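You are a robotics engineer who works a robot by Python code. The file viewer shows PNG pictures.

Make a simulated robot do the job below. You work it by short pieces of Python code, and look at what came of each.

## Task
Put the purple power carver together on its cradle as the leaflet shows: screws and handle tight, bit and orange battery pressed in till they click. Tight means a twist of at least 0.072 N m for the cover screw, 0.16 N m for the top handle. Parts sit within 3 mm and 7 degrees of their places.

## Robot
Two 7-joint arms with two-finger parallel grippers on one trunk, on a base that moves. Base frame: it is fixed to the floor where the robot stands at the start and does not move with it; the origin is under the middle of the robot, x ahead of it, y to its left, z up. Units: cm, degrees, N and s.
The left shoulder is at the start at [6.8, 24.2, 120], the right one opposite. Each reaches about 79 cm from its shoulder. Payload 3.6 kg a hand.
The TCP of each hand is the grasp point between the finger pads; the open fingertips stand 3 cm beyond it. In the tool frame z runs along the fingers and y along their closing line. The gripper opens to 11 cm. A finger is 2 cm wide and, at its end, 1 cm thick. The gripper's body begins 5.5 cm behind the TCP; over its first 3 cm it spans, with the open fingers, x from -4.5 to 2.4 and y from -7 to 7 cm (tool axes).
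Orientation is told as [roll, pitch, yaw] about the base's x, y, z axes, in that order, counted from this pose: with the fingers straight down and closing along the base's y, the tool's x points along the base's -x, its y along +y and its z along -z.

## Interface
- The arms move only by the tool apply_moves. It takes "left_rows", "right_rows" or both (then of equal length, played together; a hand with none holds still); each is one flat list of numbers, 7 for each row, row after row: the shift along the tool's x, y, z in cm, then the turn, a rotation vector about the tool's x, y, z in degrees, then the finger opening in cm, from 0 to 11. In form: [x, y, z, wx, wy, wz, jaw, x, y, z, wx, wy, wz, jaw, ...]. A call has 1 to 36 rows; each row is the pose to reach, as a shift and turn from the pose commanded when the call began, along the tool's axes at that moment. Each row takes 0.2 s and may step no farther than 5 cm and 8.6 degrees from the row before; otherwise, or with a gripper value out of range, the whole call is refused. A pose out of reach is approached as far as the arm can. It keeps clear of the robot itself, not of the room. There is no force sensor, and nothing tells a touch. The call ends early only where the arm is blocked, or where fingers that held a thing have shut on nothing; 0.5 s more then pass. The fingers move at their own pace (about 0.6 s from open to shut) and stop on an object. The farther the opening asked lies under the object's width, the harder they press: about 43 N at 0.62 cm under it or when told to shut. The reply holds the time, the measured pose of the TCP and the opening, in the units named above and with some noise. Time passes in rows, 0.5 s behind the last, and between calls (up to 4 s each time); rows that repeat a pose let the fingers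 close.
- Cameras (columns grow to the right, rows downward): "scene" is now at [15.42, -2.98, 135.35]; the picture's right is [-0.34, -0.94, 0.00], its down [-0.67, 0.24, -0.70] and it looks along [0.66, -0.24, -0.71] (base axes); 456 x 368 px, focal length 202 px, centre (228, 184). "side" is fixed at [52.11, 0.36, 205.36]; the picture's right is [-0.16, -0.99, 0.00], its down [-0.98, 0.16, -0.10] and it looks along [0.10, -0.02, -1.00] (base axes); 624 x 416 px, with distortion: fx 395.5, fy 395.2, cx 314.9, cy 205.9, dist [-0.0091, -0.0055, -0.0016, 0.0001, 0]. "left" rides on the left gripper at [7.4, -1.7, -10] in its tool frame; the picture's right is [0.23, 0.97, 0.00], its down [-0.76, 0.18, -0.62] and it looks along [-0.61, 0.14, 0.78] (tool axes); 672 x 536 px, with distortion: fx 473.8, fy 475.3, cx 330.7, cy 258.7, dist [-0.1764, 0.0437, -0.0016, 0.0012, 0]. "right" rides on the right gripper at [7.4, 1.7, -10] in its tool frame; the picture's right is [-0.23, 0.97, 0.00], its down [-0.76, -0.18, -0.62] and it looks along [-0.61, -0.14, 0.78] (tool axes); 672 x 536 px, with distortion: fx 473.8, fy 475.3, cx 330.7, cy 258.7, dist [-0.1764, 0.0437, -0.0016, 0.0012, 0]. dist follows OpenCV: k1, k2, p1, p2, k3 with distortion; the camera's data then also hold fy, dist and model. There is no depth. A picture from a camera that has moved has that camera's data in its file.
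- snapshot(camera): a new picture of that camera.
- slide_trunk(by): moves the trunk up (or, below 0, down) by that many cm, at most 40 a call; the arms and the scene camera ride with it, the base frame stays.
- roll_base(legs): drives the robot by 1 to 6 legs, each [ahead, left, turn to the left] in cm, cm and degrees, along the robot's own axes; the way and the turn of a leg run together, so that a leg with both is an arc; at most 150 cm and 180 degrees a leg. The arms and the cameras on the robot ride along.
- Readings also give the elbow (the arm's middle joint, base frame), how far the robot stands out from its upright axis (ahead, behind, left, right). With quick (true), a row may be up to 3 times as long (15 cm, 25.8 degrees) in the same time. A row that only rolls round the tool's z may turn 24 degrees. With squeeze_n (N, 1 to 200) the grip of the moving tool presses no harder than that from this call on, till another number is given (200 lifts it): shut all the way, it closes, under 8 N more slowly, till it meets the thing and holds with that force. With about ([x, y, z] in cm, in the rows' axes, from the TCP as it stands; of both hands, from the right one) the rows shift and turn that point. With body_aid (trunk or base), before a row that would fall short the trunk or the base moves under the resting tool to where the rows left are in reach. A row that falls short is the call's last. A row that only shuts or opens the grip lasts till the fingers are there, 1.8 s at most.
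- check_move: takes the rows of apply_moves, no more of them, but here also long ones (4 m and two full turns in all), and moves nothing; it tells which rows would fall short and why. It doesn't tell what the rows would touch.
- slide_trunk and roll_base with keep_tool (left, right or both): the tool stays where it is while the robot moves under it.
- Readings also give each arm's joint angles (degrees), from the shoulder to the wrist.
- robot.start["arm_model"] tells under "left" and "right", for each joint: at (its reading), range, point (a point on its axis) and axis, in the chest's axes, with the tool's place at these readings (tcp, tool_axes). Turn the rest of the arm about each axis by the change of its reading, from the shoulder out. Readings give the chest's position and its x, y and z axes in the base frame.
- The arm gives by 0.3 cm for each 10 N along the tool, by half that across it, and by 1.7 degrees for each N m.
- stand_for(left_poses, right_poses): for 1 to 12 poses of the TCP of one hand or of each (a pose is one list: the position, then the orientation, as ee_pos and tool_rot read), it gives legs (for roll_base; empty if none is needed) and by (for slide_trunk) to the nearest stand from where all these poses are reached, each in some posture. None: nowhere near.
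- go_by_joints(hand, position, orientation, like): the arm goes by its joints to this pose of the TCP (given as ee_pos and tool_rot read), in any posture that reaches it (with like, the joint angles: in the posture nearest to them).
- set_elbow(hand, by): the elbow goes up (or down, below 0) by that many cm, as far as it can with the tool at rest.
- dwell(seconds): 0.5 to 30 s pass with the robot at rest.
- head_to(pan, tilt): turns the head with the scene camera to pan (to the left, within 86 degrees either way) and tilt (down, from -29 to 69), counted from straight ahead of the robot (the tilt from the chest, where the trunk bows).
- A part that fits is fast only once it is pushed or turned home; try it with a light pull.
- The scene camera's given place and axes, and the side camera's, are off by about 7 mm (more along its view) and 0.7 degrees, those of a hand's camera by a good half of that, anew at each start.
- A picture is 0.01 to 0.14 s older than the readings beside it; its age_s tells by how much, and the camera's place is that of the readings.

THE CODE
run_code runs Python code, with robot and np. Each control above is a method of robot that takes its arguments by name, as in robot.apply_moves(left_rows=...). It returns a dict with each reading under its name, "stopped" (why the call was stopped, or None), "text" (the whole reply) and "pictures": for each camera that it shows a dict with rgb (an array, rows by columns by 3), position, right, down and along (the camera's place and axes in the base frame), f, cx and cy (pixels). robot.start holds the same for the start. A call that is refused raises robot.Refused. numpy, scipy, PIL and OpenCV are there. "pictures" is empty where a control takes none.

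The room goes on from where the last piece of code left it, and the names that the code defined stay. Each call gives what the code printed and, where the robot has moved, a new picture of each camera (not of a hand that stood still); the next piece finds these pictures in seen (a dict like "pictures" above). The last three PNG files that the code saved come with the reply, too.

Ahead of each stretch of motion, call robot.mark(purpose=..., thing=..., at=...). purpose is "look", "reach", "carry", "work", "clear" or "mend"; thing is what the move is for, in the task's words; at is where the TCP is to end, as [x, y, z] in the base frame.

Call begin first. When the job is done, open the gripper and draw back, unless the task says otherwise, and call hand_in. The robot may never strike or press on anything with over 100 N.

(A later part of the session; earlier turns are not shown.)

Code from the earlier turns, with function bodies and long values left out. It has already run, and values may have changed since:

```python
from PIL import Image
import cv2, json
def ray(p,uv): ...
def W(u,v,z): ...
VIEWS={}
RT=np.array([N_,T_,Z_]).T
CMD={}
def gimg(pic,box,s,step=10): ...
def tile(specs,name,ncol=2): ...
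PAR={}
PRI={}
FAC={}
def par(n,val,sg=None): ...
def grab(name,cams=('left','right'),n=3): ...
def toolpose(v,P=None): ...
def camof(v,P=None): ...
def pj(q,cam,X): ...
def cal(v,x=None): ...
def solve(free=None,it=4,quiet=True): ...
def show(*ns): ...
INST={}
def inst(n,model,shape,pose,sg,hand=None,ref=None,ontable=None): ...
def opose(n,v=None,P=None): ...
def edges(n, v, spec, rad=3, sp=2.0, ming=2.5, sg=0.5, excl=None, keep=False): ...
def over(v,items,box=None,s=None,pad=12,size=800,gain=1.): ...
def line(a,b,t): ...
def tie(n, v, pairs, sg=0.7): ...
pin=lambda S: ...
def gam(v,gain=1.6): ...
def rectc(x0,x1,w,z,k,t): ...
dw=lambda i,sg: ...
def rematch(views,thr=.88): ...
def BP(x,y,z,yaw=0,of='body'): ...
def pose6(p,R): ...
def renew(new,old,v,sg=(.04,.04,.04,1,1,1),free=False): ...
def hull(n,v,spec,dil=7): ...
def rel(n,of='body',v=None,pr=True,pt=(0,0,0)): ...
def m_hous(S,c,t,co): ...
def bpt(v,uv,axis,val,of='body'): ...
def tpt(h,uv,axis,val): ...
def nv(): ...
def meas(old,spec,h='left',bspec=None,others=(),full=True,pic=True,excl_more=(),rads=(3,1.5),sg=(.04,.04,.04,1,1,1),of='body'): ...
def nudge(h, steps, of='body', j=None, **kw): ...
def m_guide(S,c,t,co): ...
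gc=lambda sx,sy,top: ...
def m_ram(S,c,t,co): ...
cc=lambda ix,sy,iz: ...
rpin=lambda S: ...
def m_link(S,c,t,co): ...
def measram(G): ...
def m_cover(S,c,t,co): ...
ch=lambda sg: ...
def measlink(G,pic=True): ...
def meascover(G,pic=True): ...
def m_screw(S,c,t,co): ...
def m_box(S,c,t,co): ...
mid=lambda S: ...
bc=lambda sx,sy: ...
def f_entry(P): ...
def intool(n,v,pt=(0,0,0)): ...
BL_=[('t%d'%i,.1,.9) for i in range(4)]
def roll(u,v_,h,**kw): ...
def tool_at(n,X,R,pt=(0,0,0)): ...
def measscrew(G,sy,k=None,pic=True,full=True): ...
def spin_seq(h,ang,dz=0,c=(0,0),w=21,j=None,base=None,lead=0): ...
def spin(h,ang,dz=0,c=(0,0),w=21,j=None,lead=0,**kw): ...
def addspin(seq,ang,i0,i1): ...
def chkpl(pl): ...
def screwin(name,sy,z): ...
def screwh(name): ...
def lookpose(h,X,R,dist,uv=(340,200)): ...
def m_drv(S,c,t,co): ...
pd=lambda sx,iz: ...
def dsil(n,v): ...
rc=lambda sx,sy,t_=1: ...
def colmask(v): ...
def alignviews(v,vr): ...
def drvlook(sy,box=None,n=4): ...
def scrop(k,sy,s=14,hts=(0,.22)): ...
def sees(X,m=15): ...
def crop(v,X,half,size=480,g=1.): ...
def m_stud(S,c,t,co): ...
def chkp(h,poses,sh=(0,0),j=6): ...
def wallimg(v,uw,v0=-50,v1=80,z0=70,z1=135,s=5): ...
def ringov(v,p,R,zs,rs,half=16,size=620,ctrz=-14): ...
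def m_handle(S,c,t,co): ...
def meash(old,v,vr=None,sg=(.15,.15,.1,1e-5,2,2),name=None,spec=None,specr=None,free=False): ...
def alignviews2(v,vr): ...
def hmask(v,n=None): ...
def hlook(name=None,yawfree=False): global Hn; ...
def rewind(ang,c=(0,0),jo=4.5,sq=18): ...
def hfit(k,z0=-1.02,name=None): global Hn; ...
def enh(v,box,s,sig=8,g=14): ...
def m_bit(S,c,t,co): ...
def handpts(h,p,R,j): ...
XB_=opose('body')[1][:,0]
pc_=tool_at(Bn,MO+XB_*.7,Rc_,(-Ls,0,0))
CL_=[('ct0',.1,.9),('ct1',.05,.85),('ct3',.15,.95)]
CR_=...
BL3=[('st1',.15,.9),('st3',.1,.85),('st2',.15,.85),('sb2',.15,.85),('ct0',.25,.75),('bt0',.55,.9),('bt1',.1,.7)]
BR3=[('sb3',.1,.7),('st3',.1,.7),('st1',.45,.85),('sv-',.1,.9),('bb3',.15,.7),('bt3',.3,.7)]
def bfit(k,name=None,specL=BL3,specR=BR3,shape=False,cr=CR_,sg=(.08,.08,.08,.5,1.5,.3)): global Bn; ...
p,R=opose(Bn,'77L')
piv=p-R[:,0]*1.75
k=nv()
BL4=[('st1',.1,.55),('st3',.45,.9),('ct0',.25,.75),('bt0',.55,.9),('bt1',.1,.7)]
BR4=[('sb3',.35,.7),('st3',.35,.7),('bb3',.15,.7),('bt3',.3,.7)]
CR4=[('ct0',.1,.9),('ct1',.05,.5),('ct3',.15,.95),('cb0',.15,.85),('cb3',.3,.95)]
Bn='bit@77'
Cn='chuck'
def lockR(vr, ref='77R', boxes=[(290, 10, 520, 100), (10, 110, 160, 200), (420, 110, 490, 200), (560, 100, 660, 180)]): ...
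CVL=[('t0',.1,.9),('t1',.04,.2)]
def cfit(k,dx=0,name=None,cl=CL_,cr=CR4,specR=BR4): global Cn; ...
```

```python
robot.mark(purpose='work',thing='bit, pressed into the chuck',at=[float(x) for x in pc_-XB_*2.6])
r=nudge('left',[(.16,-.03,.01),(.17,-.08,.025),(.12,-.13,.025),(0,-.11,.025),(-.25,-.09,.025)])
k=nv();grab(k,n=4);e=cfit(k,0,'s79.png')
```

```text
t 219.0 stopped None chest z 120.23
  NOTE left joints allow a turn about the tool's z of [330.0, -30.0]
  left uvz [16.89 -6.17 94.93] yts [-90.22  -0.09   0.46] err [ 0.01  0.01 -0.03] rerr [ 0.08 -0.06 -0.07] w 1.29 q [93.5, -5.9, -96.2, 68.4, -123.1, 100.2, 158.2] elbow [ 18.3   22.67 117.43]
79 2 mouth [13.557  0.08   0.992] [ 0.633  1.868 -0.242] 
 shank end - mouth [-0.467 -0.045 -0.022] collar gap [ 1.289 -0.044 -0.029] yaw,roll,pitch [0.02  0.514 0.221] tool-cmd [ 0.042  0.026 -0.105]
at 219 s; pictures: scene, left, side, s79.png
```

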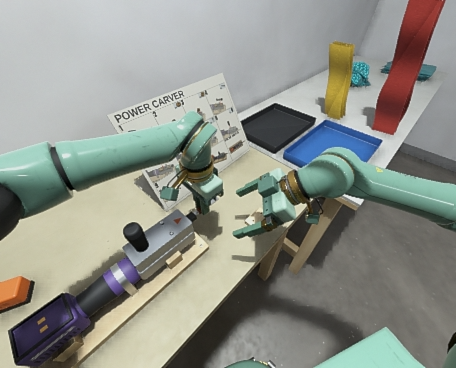

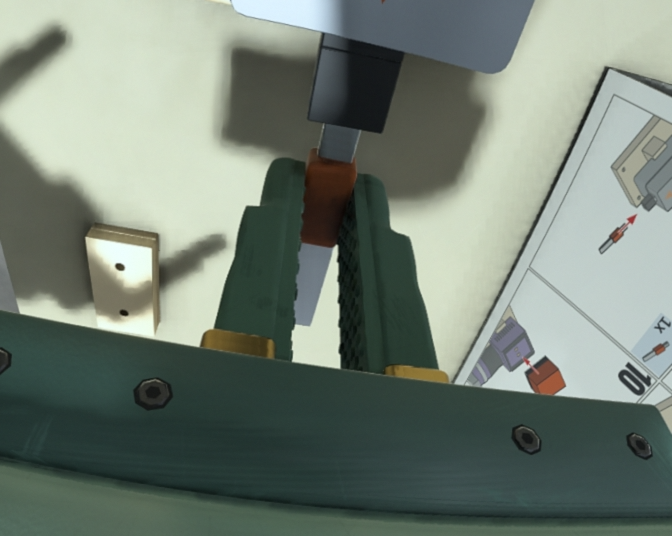

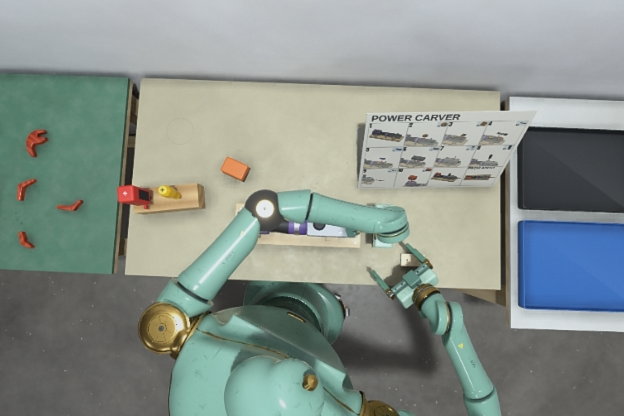

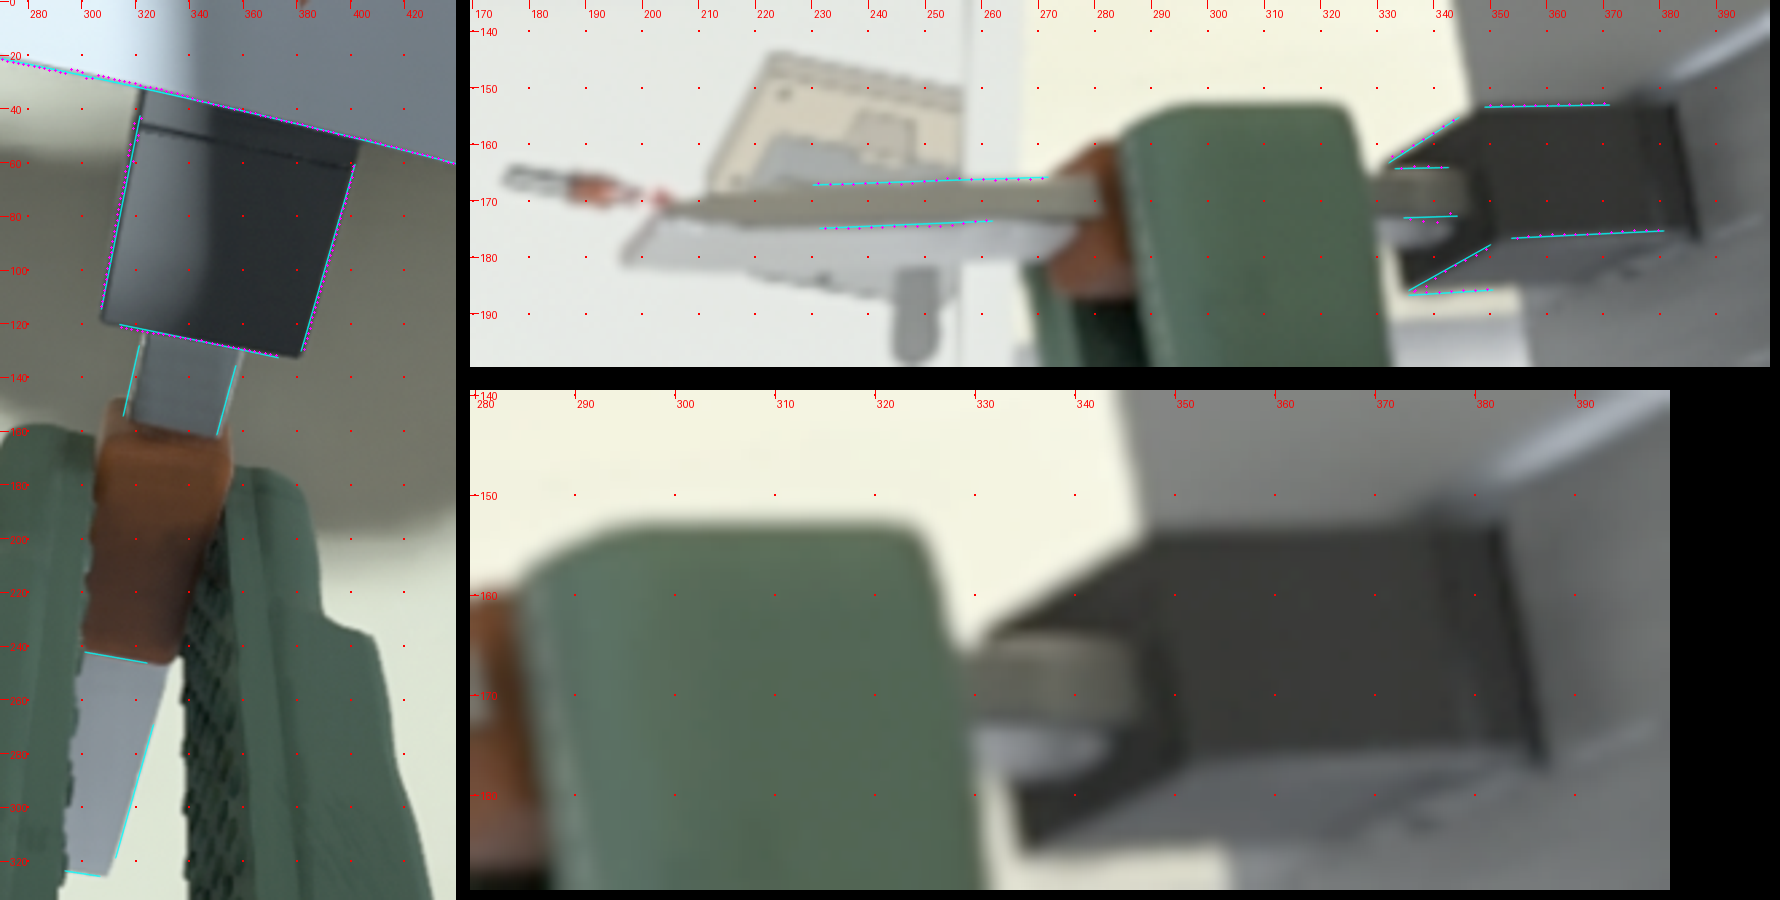

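```python
r=nudge('left',[(-.3,0,0),(-.7,0,0),(-1.05,0,0),(-1.3,0,0),(-1.5,0,0),(-1.65,0,0)])
k=nv();grab(k,n=4);BR5=BR4[2:];CR5=[('ct3',.15,.8),('cb3',.3,.8)];CVL=[('t0',.1,.9),('t1',.04,.2),('t3',.8,.96),('a+',.2,.8),('a-',.2,.8)]
e=cfit(k,0,'s80.png',cr=CR5,specR=BR5)
```

```text
t 220.5 stopped None chest z 120.29
  NOTE left joints allow a turn about the tool's z of [330.0, -30.0]
  left uvz [16.92 -4.82 94.99] yts [-90.2    0.38   0.47] err [ 0.04 -0.29  0.02] rerr [-0.38 -0.07 -0.05] w 1.29 q [93.5, -2.7, -95.9, 73.6, -123.7, 99.9, 160.4] elbow [ 19.65  23.87 117.61]
80 2 mouth [13.445  0.099  1.072] [ 1.176  2.054 -0.36 ] 
 shank end - mouth [-1.614 -0.071 -0.088] collar gap [ 0.142 -0.073 -0.079] yaw,roll,pitch [-0.044  0.549 -0.303] tool-cmd [ 0.412  0.013 -0.061]
at 220 s; pictures: scene, left, side, s80.png
```

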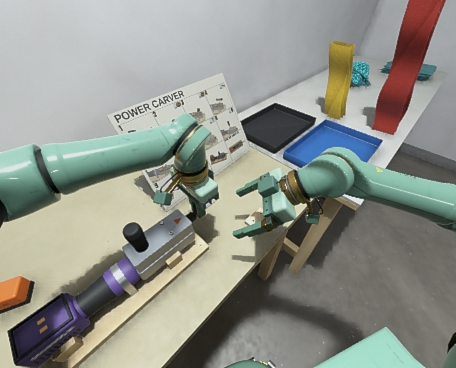

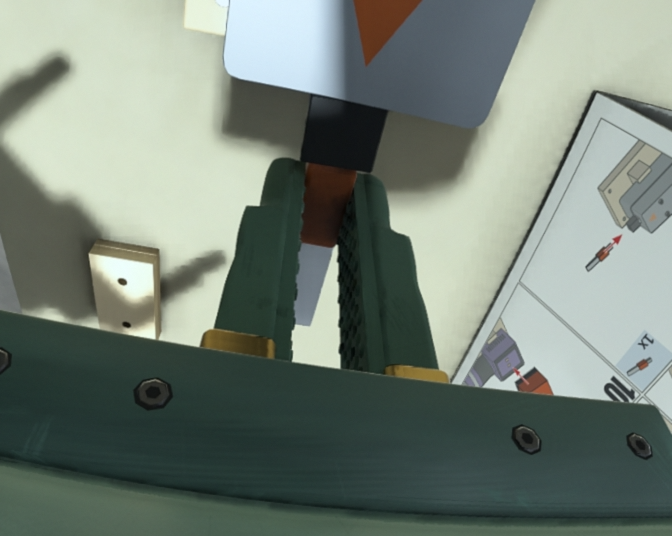

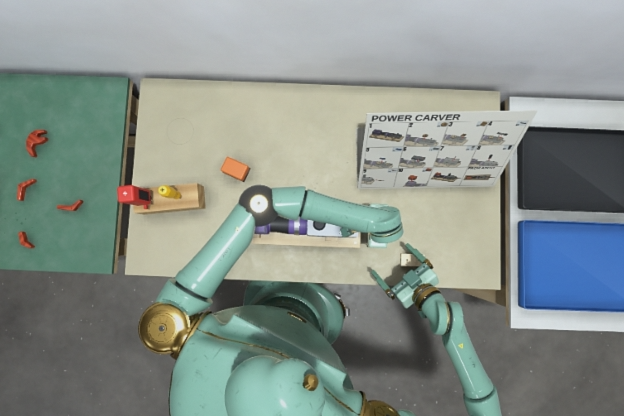

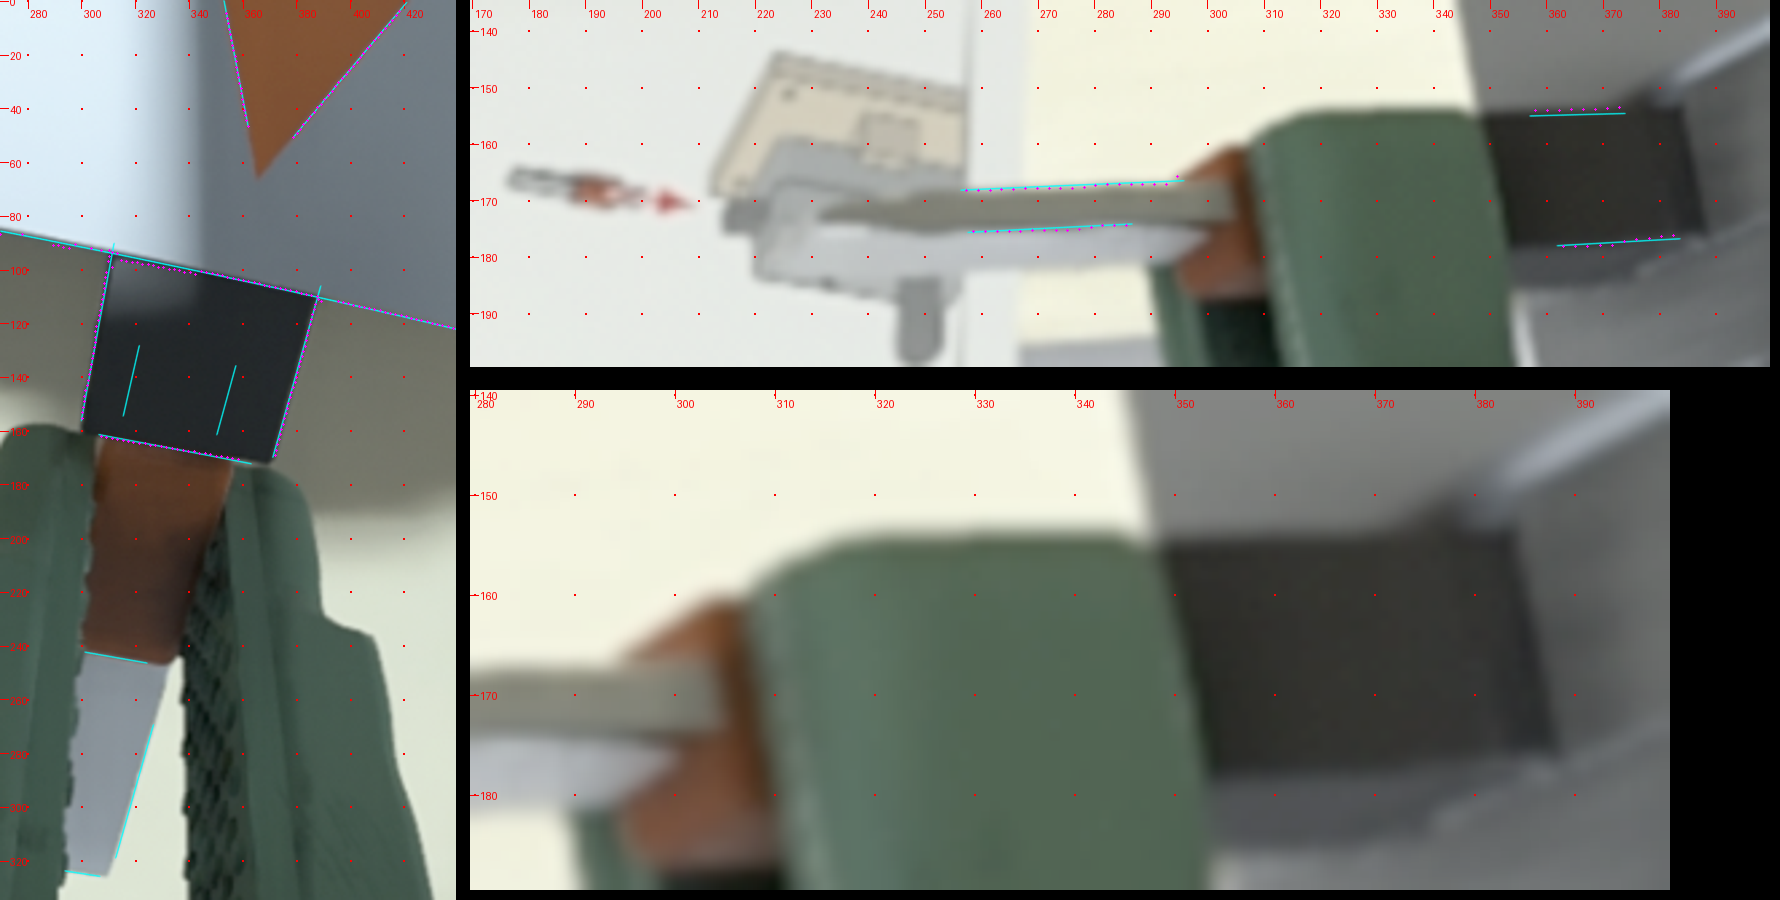

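```python
r=nudge('left',[(-.12,0,0),(-.22,0,0)])
k=nv();grab(k,n=4);CL2=[('ct0',.1,.9),('ct1',.05,.65),('ct3',.35,.95)]
e=cfit('80',0,None,cl=CL2,cr=CR5,specR=BR5)
e=cfit(k,0,'s81.png',cl=CL2,cr=CR5,specR=BR5)
tile([(gam(v,1.5),(285,130,385,260),6) for v in('80L',k+'L')],'s81b.png')
```

```text
t 221.1 stopped None chest z 120.18
  NOTE left joints allow a turn about the tool's z of [330.0, -30.0]
  left uvz [16.85 -4.77 94.88] yts [-90.19   0.47   0.49] err [-0.03 -0.46 -0.08] rerr [-0.47 -0.08 -0.04] w 1.29 q [93.5, -2.4, -95.9, 74.0, -123.8, 99.7, 160.7] elbow [ 19.52  24.05 117.46]
80 2 mouth [13.459  0.105  1.078] [ 1.497  2.167 -0.433] 
 shank end - mouth [-1.619 -0.082 -0.079] collar gap [ 0.137 -0.08  -0.071] yaw,roll,pitch [ 0.055  0.456 -0.237] tool-cmd [ 0.423  0.017 -0.049]
81 1 mouth [13.415  0.098  1.045] [ 1.662  2.309 -0.47 ] 
 shank end - mouth [-1.627 -0.086 -0.079] collar gap [ 0.129 -0.085 -0.071] yaw,roll,pitch [ 0.032  0.517 -0.272] tool-cmd [ 0.59   0.002 -0.08 ]
at 221 s; pictures: scene, side, s81.png, s81b.png
```

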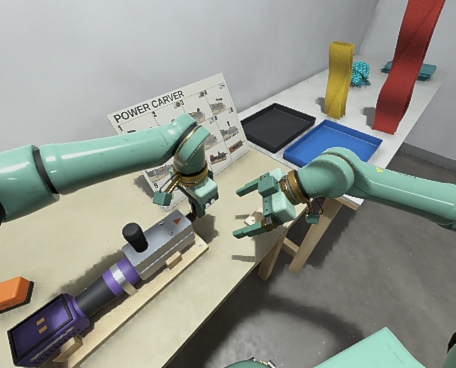

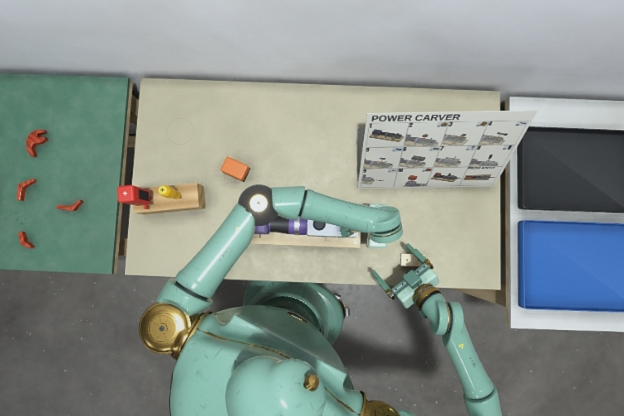

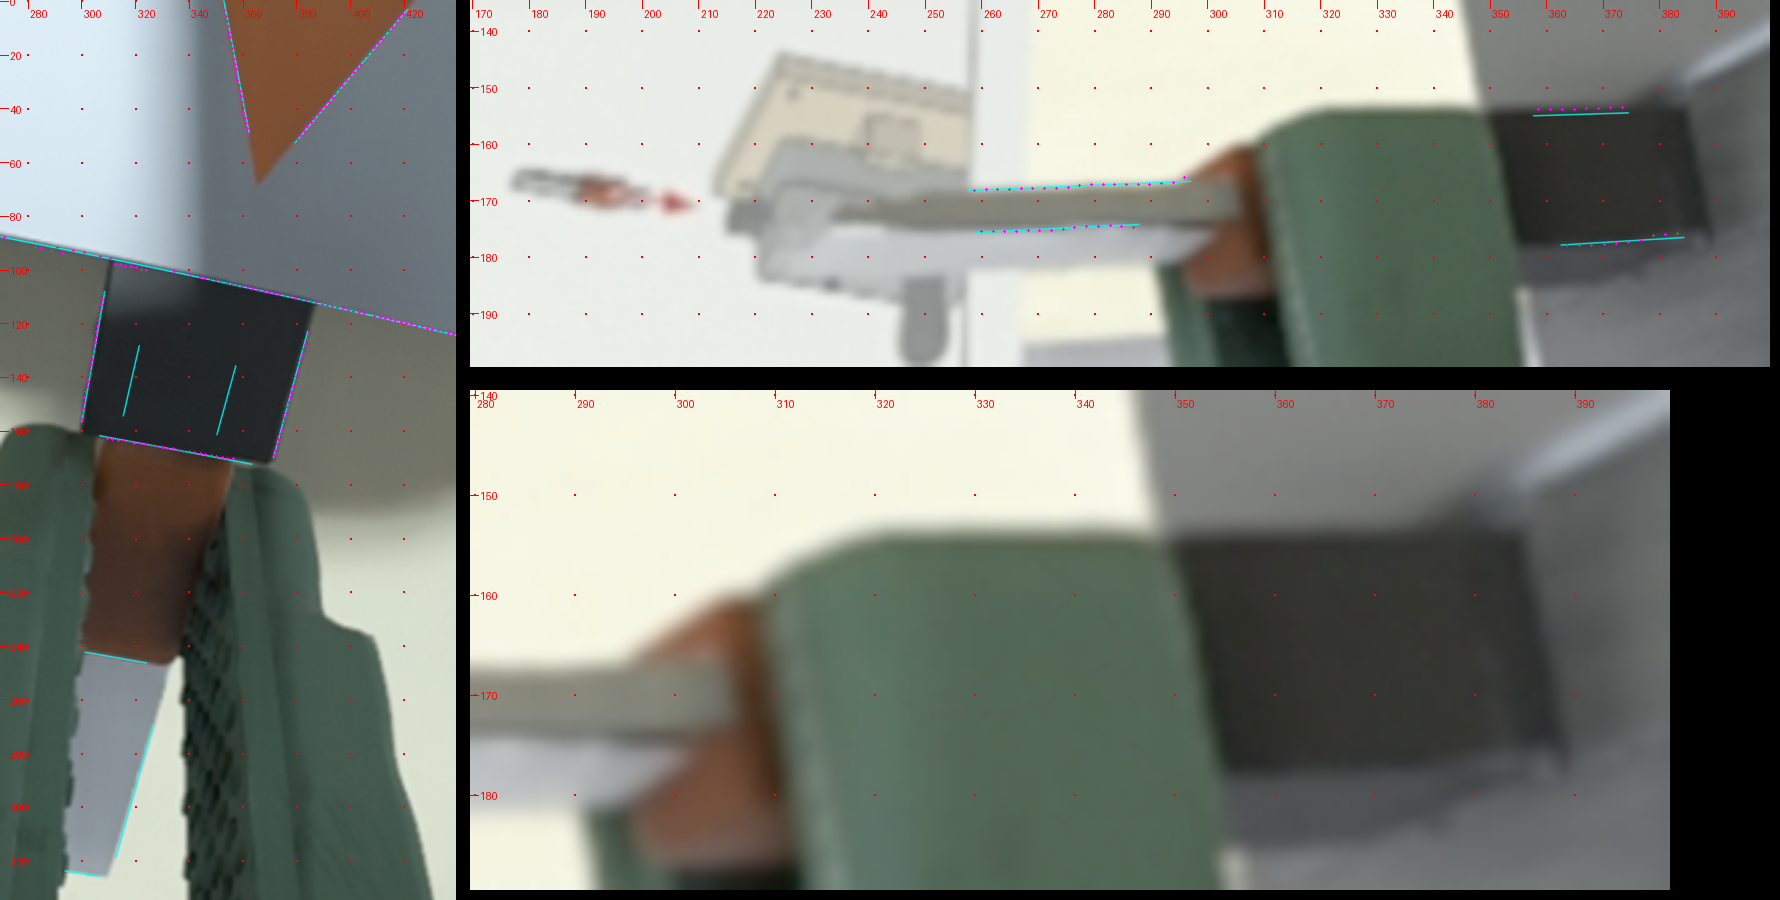

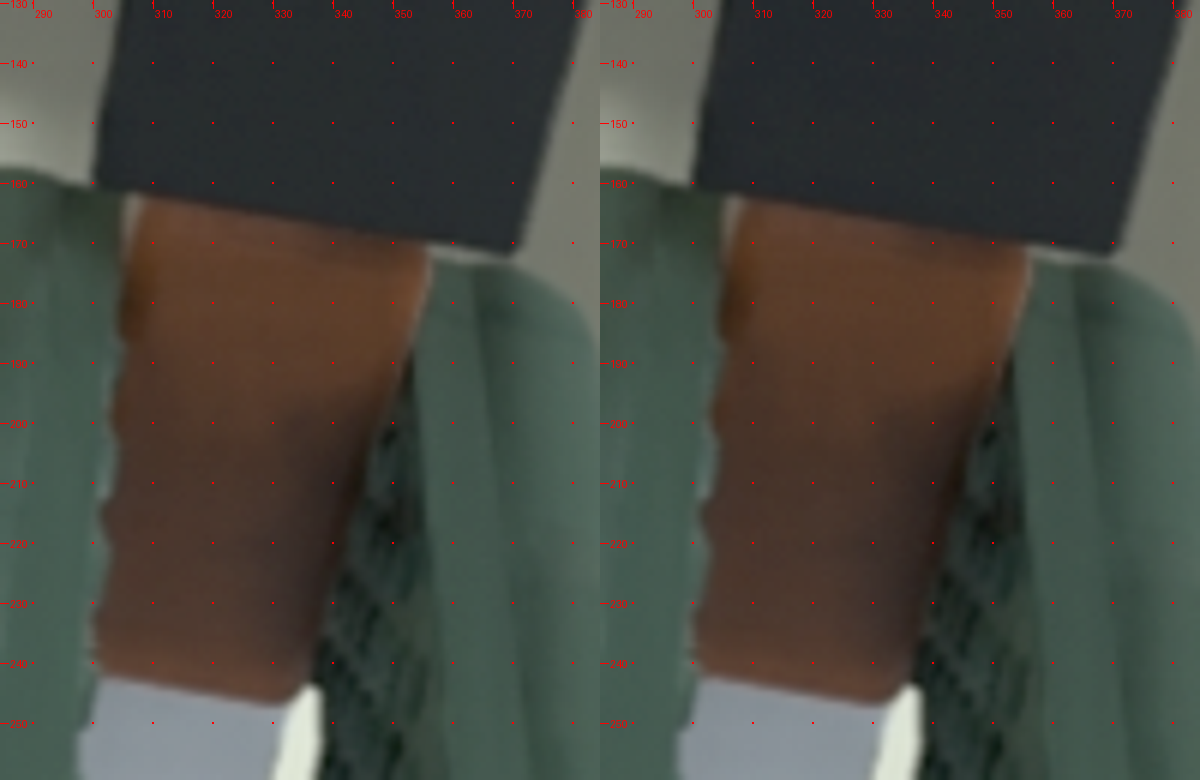

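```python
show('s_link','s_gear','s_body'); rel('gearS'); rel('linkS'); rel('guideS'); rel('ramS'); rel('gearS',pt=pin(PAR['s_gear']))
show(*[n for n in PAR if n.startswith('s_hou') or n.startswith('s_guide')])
```

```text
s_link [1.884 0.855 0.471 0.76 ] sd None
s_gear [2.167 0.109 1.203 0.651 0.333 0.842 0.396 2.676 0.512 0.298 1.576] sd None
s_body [ 0.617  0.314  1.081 -2.694 11.271  2.389  5.994  1.845  0.517  0.259  2.964  7.146 10.243  1.646  0.277  0.306 -2.556 10.338  2.248  0.153  0.582] sd None
gearS in body xyz,yaw,rx,ry [ 0.041 -0.002 -0.137  1.132  0.068  0.296] sd [0. 0. 0. 0. 0. 0.]
linkS in body xyz,yaw,rx,ry [ 2.745 -0.065  1.591 -1.377 -0.715 -0.289] sd [0. 0. 0. 0. 0. 0.]
guideS in body xyz,yaw,rx,ry [ 8.643 -0.012  0.     0.901 -0.     0.   ] sd [0. 0. 0. 0. 0. 0.]
ramS in body xyz,yaw,rx,ry [ 4.654 -0.039  0.316  0.052  1.003 -0.033] sd [0. 0. 0. 0. 0. 0.]
gearS in body xyz,yaw,rx,ry [0.896 0.011 2.534 1.132 0.068 0.296] sd [0. 0. 0. 0. 0. 0.]
s_guide [1.442 1.546 1.508 0.7   0.334] sd None
s_guideF [1.484 1.581 1.555 0.66  0.45 ] sd None
at 221 s; pictures: none, as the robot has not moved
```

```python
robot.mark(purpose='work',thing='bit, checked with a light pull',at=[float(x) for x in CMD['left'][0]+XB_*1.15])
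r=nudge('left',[(.35,0,0),(.7,0,0),(.98,0,0),(1.15,0,0)])
k=nv();grab(k,n=4);e=cfit(k,.45,'s82.png',cl=CL2,cr=CR5,specR=BR5)
tile([(gam(v,1.5),(285,130,385,260),6) for v in('81L',k+'L')],'s82b.png')
```

```text
t 222.2 stopped None chest z 120.16
  NOTE left joints allow a turn about the tool's z of [330.0, -30.0]
  left uvz [16.88 -5.29 94.9 ] yts [-90.03  -0.32   0.42] err [-0.    0.16 -0.06] rerr [ 0.32 -0.02  0.12] w 1.29 q [93.7, -4.6, -96.3, 70.6, -123.2, 100.5, 159.1] elbow [ 19.03  23.24 117.44]
82 1 mouth [13.84   0.075  1.087] [ 1.721  2.596 -0.563] 
 shank end - mouth [-1.632 -0.089 -0.046] collar gap [ 0.125 -0.084 -0.058] yaw,roll,pitch [0.183 0.378 0.403] tool-cmd [-0.112 -0.009 -0.044]
at 222 s; pictures: scene, left, side, s82.png, s82b.png
```

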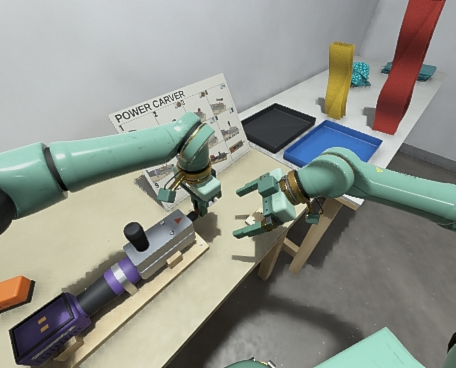

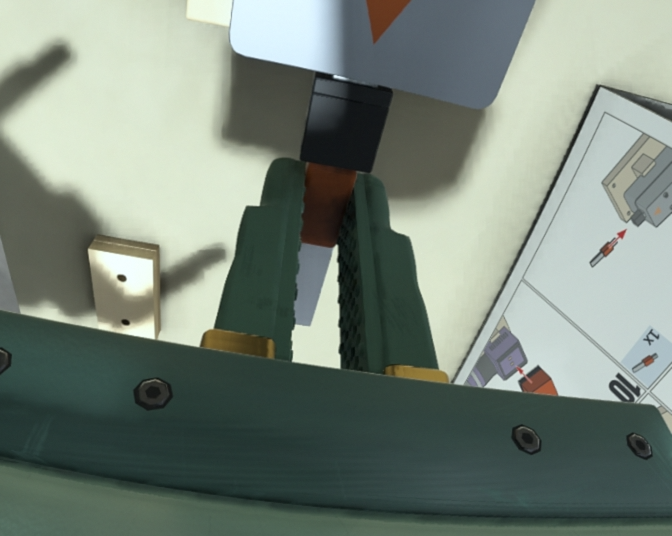

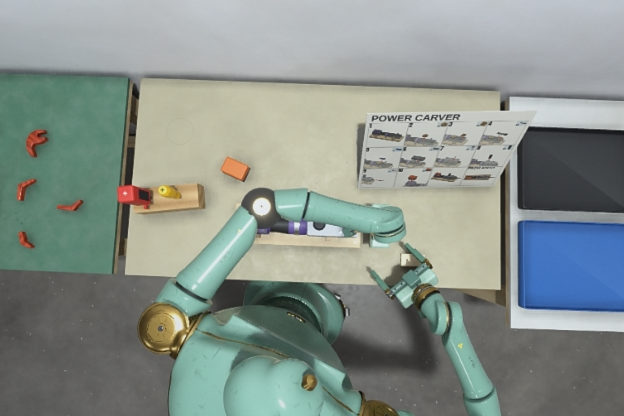

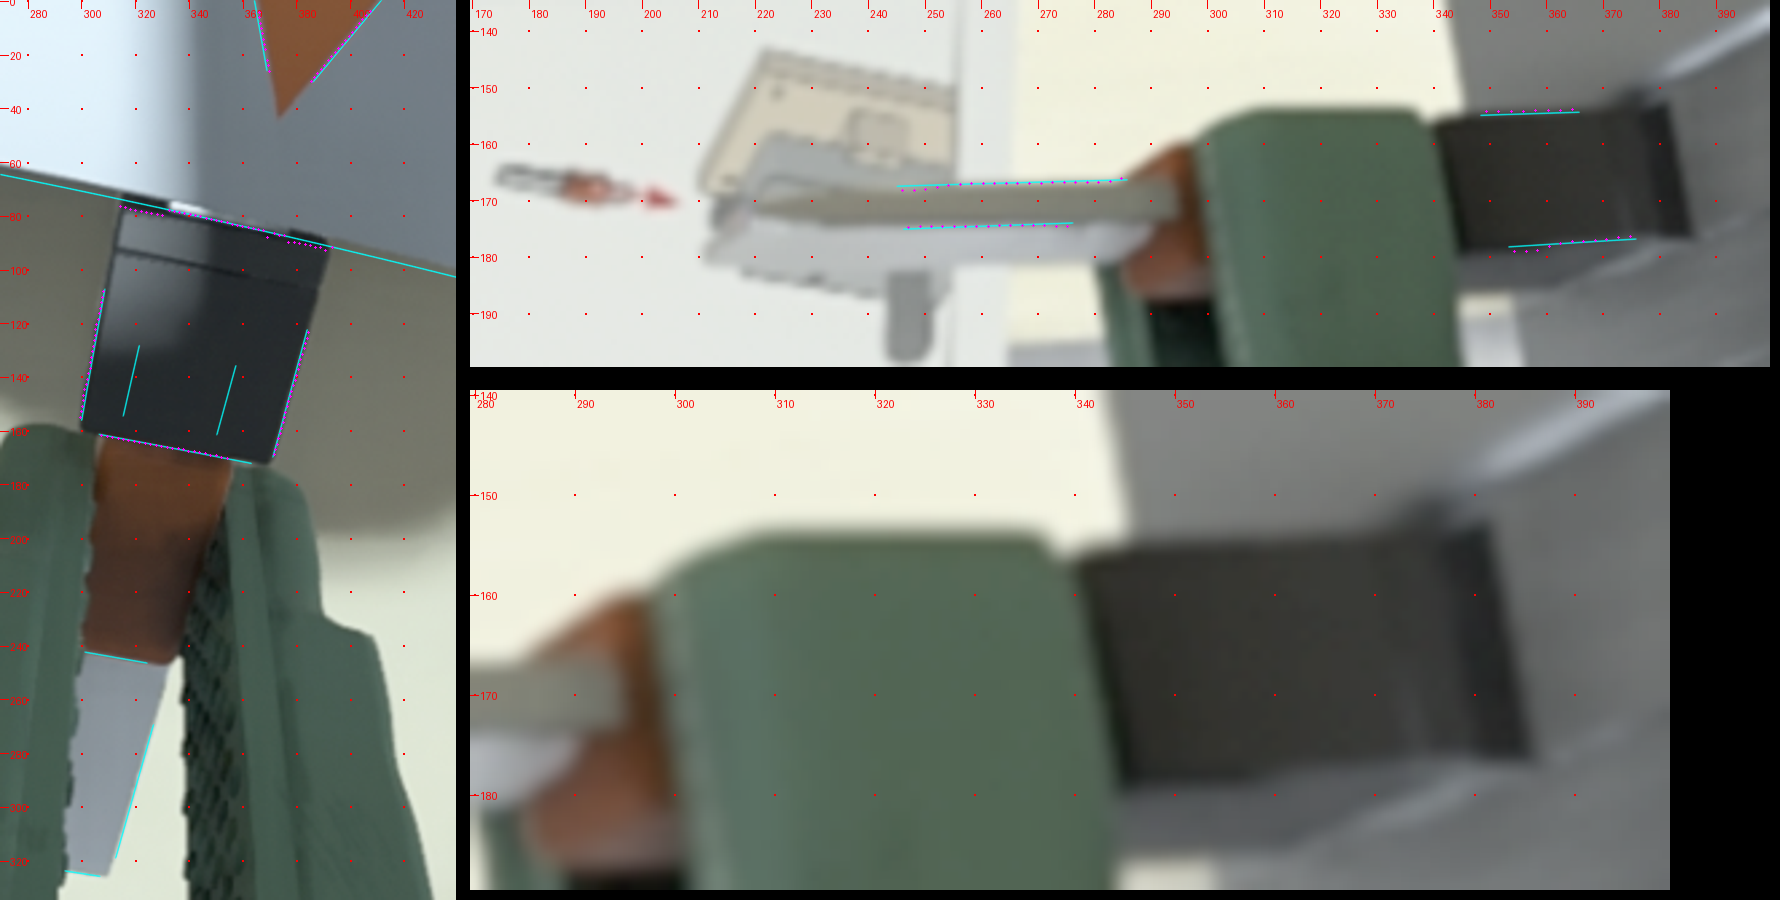

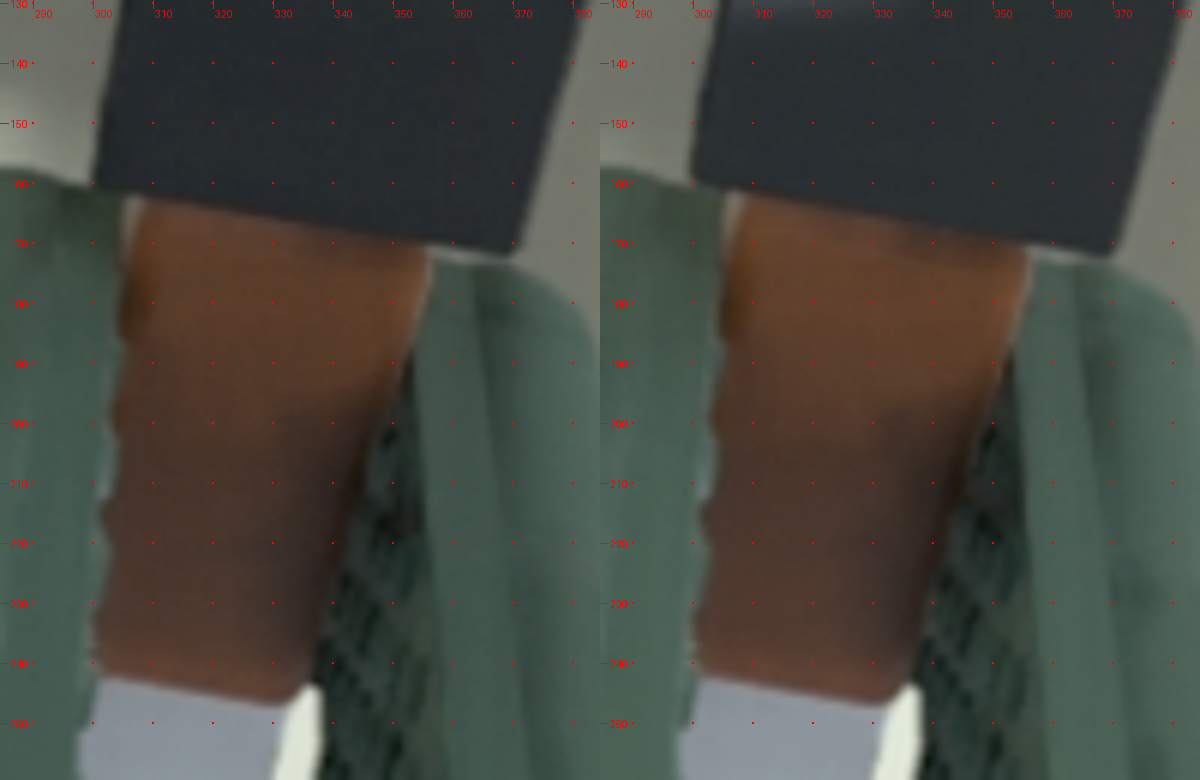

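```python
CVL=[('t0',.08,.3),('t0',.66,.92),('t1',.04,.2),('t3',.8,.96),('a+',.2,.8),('a-',.2,.8)]
for k_ in('81','82'):
    PAR['dv_'+k_+'L'][:]=0
    for key in [q_ for q_ in FAC if len(q_)==3 and q_[2] in(k_+'L',k_+'R')]: FAC.pop(key)
    edges('coverS',k_+'L',CVL,rad=5);solve(['dv_'+k_+'L']);Cn='chuck';e=cfit(k_,-.3 if k_=='81' else .17,None,cl=CL2,cr=CR5,specR=BR5)
XBa=W(33.4,35.8,86.5);XSe=W(16.8,29,93.8)
s1=sees(XBa);s2=sees(XSe);print([(a,b) for a,b,c in s1]);print([(a,b) for a,b,c in s2])
tile([over('82L',['coverS'],size=450)]+[crop(v,XBa,6,450,1.2) for v in['0L','1L','5L','50L','73L','62R','62side']]+[crop(v,XSe,6,450,1.2) for v in[a for a,b,c in sorted(s2,key=lambda t:t[1])[:7]]+['62side']],'s82c.png',4)
```

```text
81 1 mouth [13.439  0.08   1.028] [ 0.553  1.751 -0.158] 
 shank end - mouth [-1.636 -0.069 -0.057] collar gap [ 0.12  -0.067 -0.05 ] yaw,roll,pitch [ 0.088  0.485 -0.246] tool-cmd [ 0.605  0.005 -0.077]
82 1 mouth [13.917  0.049  1.072] [ 0.409  1.929 -0.195] 
 shank end - mouth [-1.642 -0.068 -0.022] collar gap [ 0.114 -0.061 -0.036] yaw,roll,pitch [0.228 0.366 0.48 ] tool-cmd [-0.043 -0.011 -0.039]
[('0L', np.float64(68.6)), ('0side', np.float64(120.1)), ('1L', np.float64(44.4)), ('5L', np.float64(43.3)), ('6L', np.float64(37.8)), ('7L', np.float64(37.7)), ('8L', np.float64(37.5)), ('9L', np.float64(37.4)), ('10L', np.float64(37.1)), ('50L', np.float64(34.8)), ('50R', np.float64(60.2)), ('52R', np.float64(60.2)), ('53R', np.float64(60.3)), ('54R', np.float64(60.3)), ('55R', np.float64(60.3)), ('56R', np.float64(60.3)), ('57R', np.float64(60.3)), ('58R', np.float64(60.4)), ('58side', np.float64(120.1)), ('59R', np.float64(60.3)), ('60R', np.float64(60.2)), ('61R', np.float64(60.2)), ('62side', np.float64(120.1)), ('62R', np.float64(60.2)), ('63R',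 np.float64(60.5)), ('63scene', np.float64(44.3)), ('66R', np.float64(60.5)), ('67R', np.float64(60.5)), ('68R', np.float64(60.6)), ('69R', np.float64(60.6)), ('70R', np.float64(60.6)), ('71R', np.float64(60.5)), ('72R', np.float64(60.5)), ('73L', np.float64(35.4)), ('73R', np.float64(60.6)), ('74R', np.float64(60.5))]
[('0L', np.float64(51.7)), ('0side', np.float64(111.3)), ('5L', np.float64(24.6)), ('50L', np.float64(40.1)), ('50R', np.float64(50.6)), ('52L', np.float64(36.6)), ('52R', np.float64(50.6)), ('53R', np.float64(50.6)), ('54R', np.float64(50.6)), ('55R', np.float64(50.6)), ('56R', np.float64(50.7)), ('57R', np.float64(50.7)), ('58R', np.float64(50.7)), ('58scene', np.float64(32.9)), ('58side', np.float64(111.3)), ('59R', np.float64(50.7)), ('60L', np.float64(35.5)), ('60R', np.float64(50.6)), ('61R', np.float64(50.6)), ('62side', np.float64(111.3)), ('62R', np.float64(50.6)), ('63R', np.float64(50.9)), ('63scene', np.float64(34.1)), ('66R', np.float64(50.9)), ('67R', np.float64(50.9)), ('68R', np.float64(50.9)), ('69R', np.float64(50.9)), ('70R', np.float64(50.9)), ('71R', np.float64(50.8)), ('72L', np.float64(26.3)), ('74R', np.float64(50.9)), ('75R', np.float64(43.1)), ('77R', np.float64(42.9)), ('78R', np.float64(43.0)), ('79R', np.float64(43.0)), ('80R', np.float64(43.1)), ('81R', np.float64(43.1)), ('82R', np.float64(42.8))]
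at 222 s; pictures: s82c.png
```

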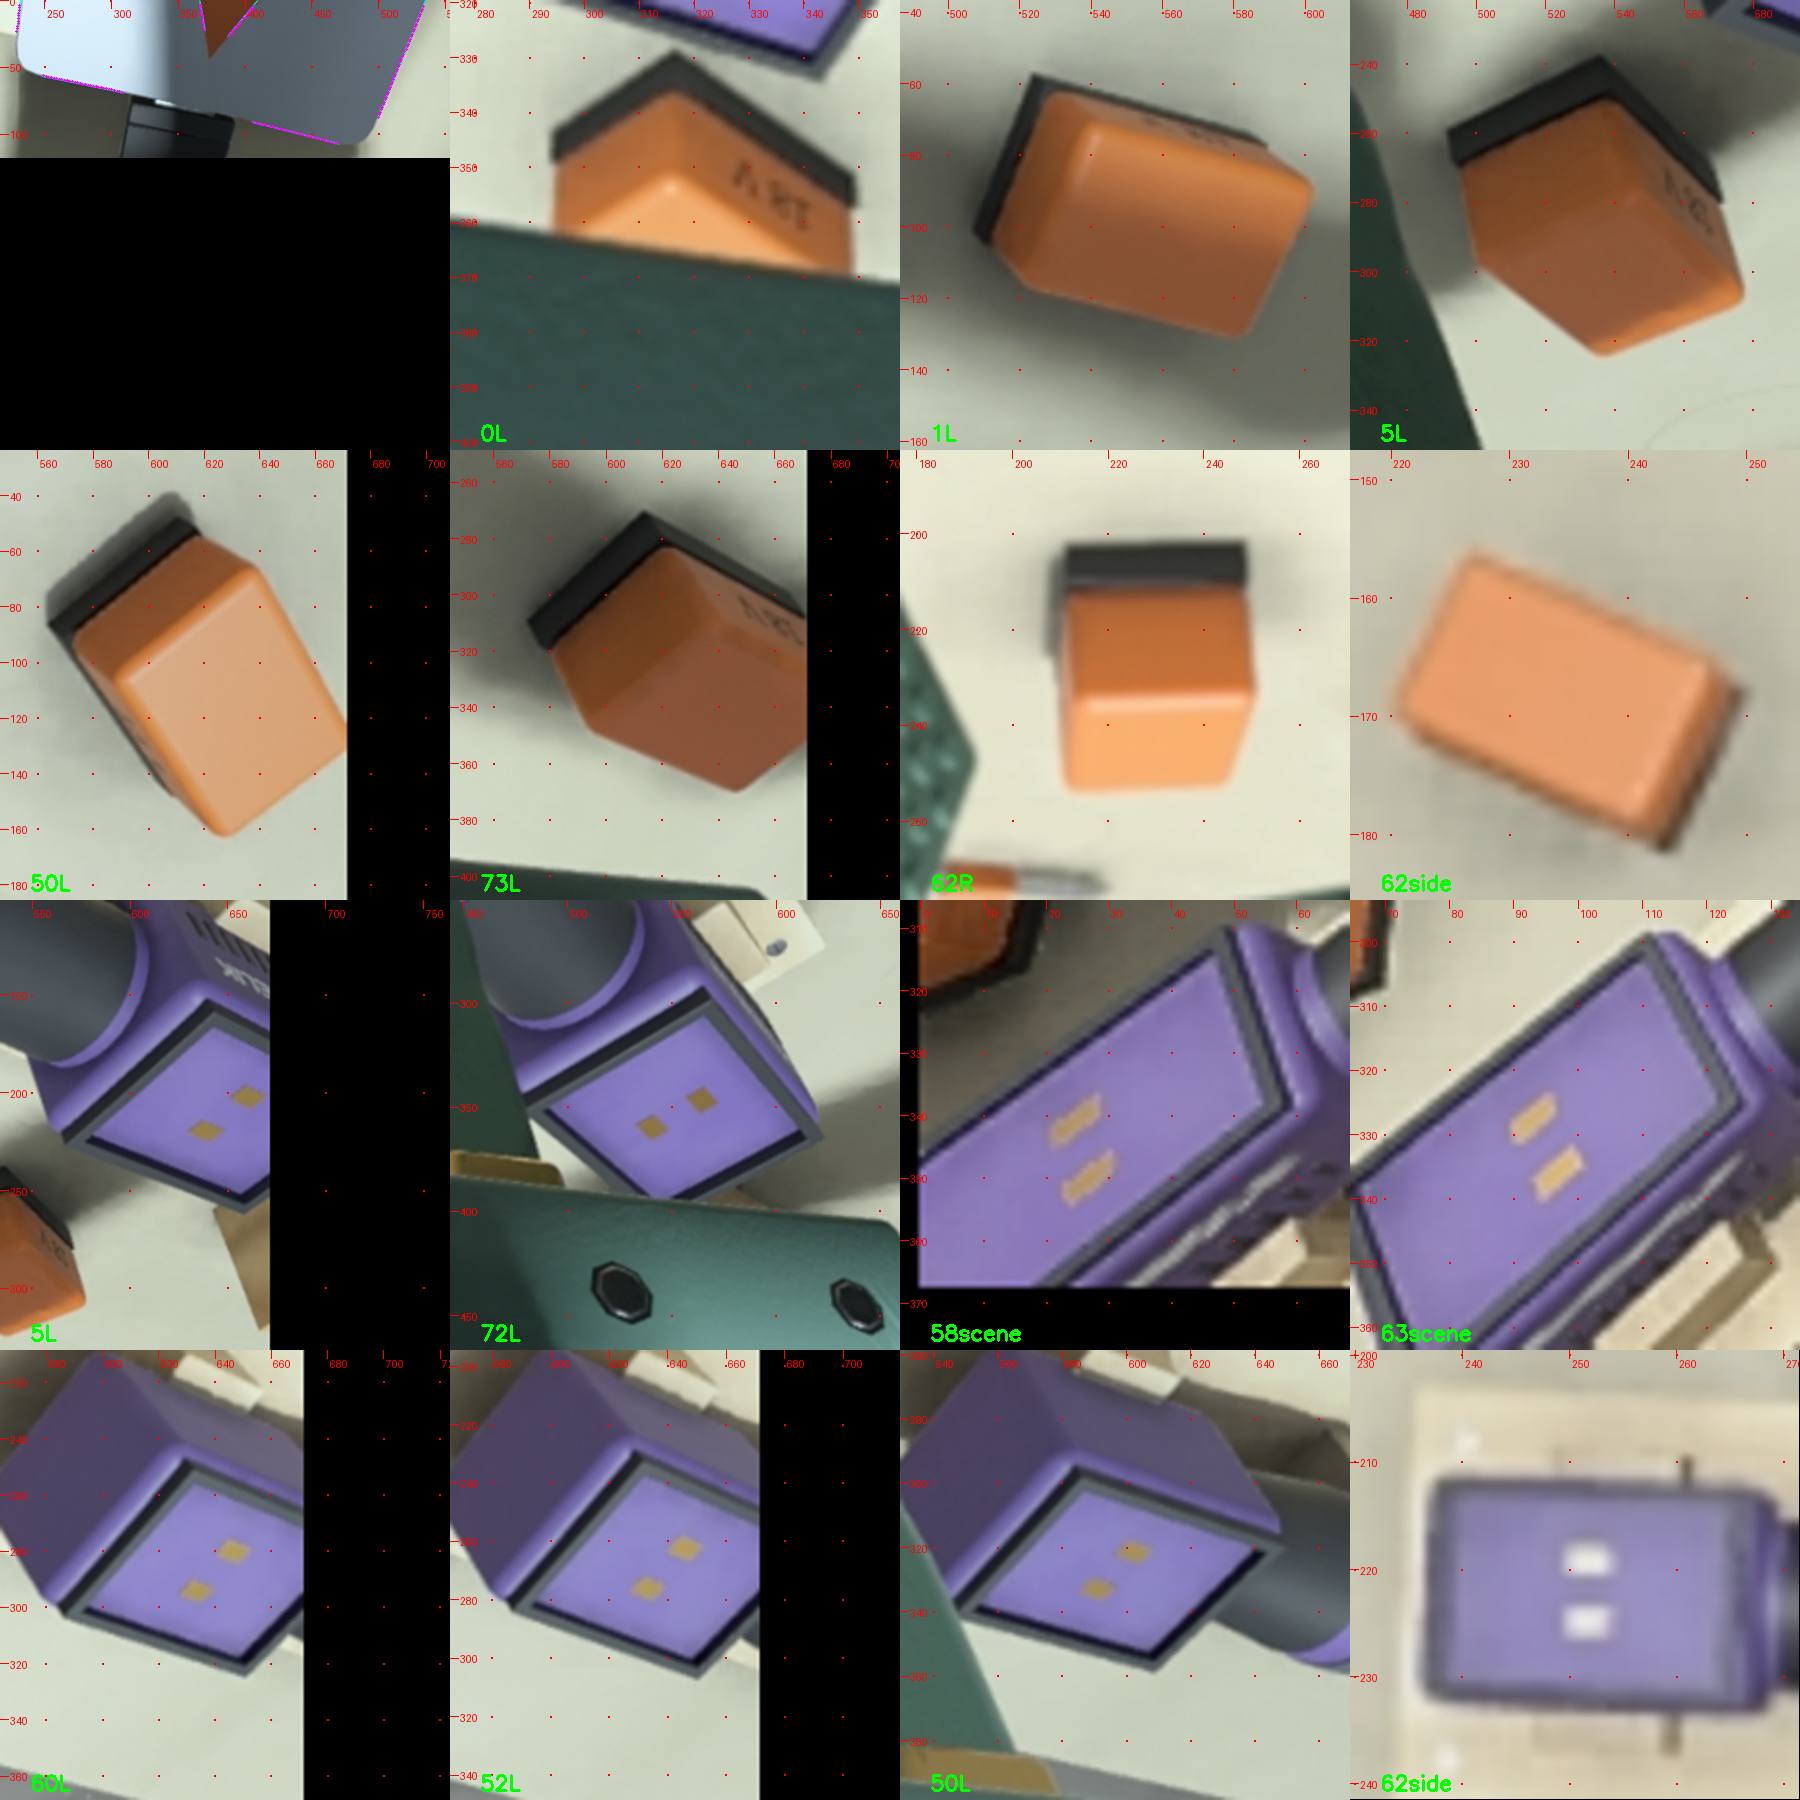

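```python
def m_bat(S,c,t,co):
    a,b,h,H,f,a2,b2=S
    if c[0] in'btv': return m_box((a,b,h),c,t,co)
    k=int(c[1]);n=np.array([(1,0),(0,1),(-1,0),(0,-1)][k],float);e=np.array([-n[1],n[0]]);L,Wd=(a2,b2) if k%2==0 else (b2,a2)
    C=np.array([L-f,H-f]);d=np.array([co[:2]@n,co[2]])-C;ph=np.arctan2(d[1],d[0])-np.arccos(f/np.hypot(*d));q=C+f*np.array([np.cos(ph),np.sin(ph)])
    return line(np.r_[n*q[0]-e*Wd,q[1]],np.r_[n*q[0]+e*Wd,q[1]],t)
def m_seat(S,c,t,co):
    ai,bi,ao,bo,h=S;a,b=(ai,bi) if c[0]=='i' else (ao,bo)
    return rectc(-a,a,b,h if c[1]=='t' else 0,int(c[2]),t)
par('s_bat',[3.5,2.35,1,4.5,.4,3.5,2.35],[.5,.5,.5,.7,.1,.5,.5]);inst('bat',m_bat,'s_bat',[33.4,35.8,84.02,247],[2,2,1,10,1e-5,1e-5],ontable=0)
bcn=lambda sx,sy:(lambda S:(sx*S[0],sy*S[1],0))
tie('bat','5L',[(bcn(1,-1),(535.5,237.5)),(bcn(1,1),(491.5,259.5))]);tie('bat','50L',[(bcn(-1,-1),(563.5,86)),(bcn(-1,1),(610.5,47.5))]);tie('bat','1L',[(bcn(1,-1),(524,57.5)),(bcn(1,1),(507,100.5))])
solve(['o_bat','s_bat'])
def facing(n,v,k,L):
    p,R=opose(n,v);co=R.T@(camof(v,PAR)[0]-p);return [co[0],co[1],-co[0],-co[1]][k]-L[k%2]
def batspec(n,v):
    return [(('b%d' if facing(n,v,k,PAR['s_bat'])>0 else 'o%d')%k,.15,.85) for k in range(4) if abs(facing(n,v,k,PAR['s_bat']))>.3]
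for key in [q_ for q_ in FAC if q_[0]=='tmp']: FAC.pop(key)
BV=['1L','5L','50L','73L','62R']
for rad in(5,3,1.5):
    for v in BV: edges('bat',v,batspec('bat',v),rad=rad)
    edges('bat','62R',batspec('bat','62R')+[('t0',.2,.8)],rad=rad)
    solve(['o_bat','s_bat'])
show('o_bat','s_bat')
par('s_seat',[3.6,2.45,4,2.85,.5],[.5,.5,.5,.5,.3]);inst('seat',m_seat,'s_seat',[16.7,29,93.6,270.29],[1,1,1,.3,1e-5,1e-5])
scn=lambda sx,sy:(lambda S:(sx*S[2],sy*S[3],S[4]))
tie('seat','50L',[(scn(1,-1),(608.5,358.5)),(scn(1,1),(648.7,319.3)),(scn(-1,-1),(547.5,340.5))]);tie('seat','72L',[(scn(-1,-1),(623.5,364.3)),(scn(1,-1),(567,299))]);tie('seat','5L',[(scn(-1,1),(658.5,261.5)),(scn(1,1),(568,227))])
solve(['o_seat','s_seat'])
for key in [q_ for q_ in FAC if q_[0]=='tmp']: FAC.pop(key)
PAR['s_seat'][:2]=PAR['s_seat'][2:4]-.35
def seatspec(v):
    sp=[]
    for k in range(4):
        f=facing('seat',v,k,PAR['s_seat'][2:4])
        sp+=[('ob%d'%k,.12,.88),('it%d'%k,.2,.8)] if f>0 else [('ot%d'%k,.12,.88),('ib%d'%k,.25,.75)]
        if abs(f)>10: sp+=[(('ot%d' if f>0 else 'it%d')%k,.15,.85)]
    return sp
SEV=['5L','72L','60L','50L','62R']
for rad in(2.5,1.5,1.2):
    for v in SEV: edges('seat',v,seatspec(v),rad=rad)
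    solve(['o_seat','s_seat'])
show('o_seat','s_seat');rel('seat')
lf=np.array(gimg(VIEWS['75R']['rgb'][::-1,::-1].copy(),(672-110,536-260,672,536-120),3.2,1000))
tile([over(v,['bat'],size=450,gain=1.2) for v in BV]+[over(v,['seat'],size=450,gain=1.2) for v in SEV]+[lf,gimg(VIEWS['77L']['rgb'],(470,290,600,410),3.4,1000)],'s82d.png',4)
```

```text
o_bat [ 32.969  36.266  83.997 247.911   0.      0.   ] sd [0.011 0.007 0.009 0.131 0.    0.   ]
s_bat [3.569 2.405 1.044 4.466 0.531 3.73  2.413] sd [0.01  0.012 0.023 0.028 0.068 0.025 0.019]
o_seat [ 16.658  29.071  93.373 270.354   0.      0.   ] sd [0.002 0.003 0.004 0.064 0.    0.   ]
s_seat [3.644 2.474 4.073 2.845 0.466] sd [0.005 0.003 0.004 0.003 0.005]
seat in body xyz,yaw,rx,ry [-18.901  -0.023   1.857   0.06   -0.      0.   ] sd [0.003 0.002 0.004 0.064 0.    0.   ]
at 222 s; pictures: s82d.png
```

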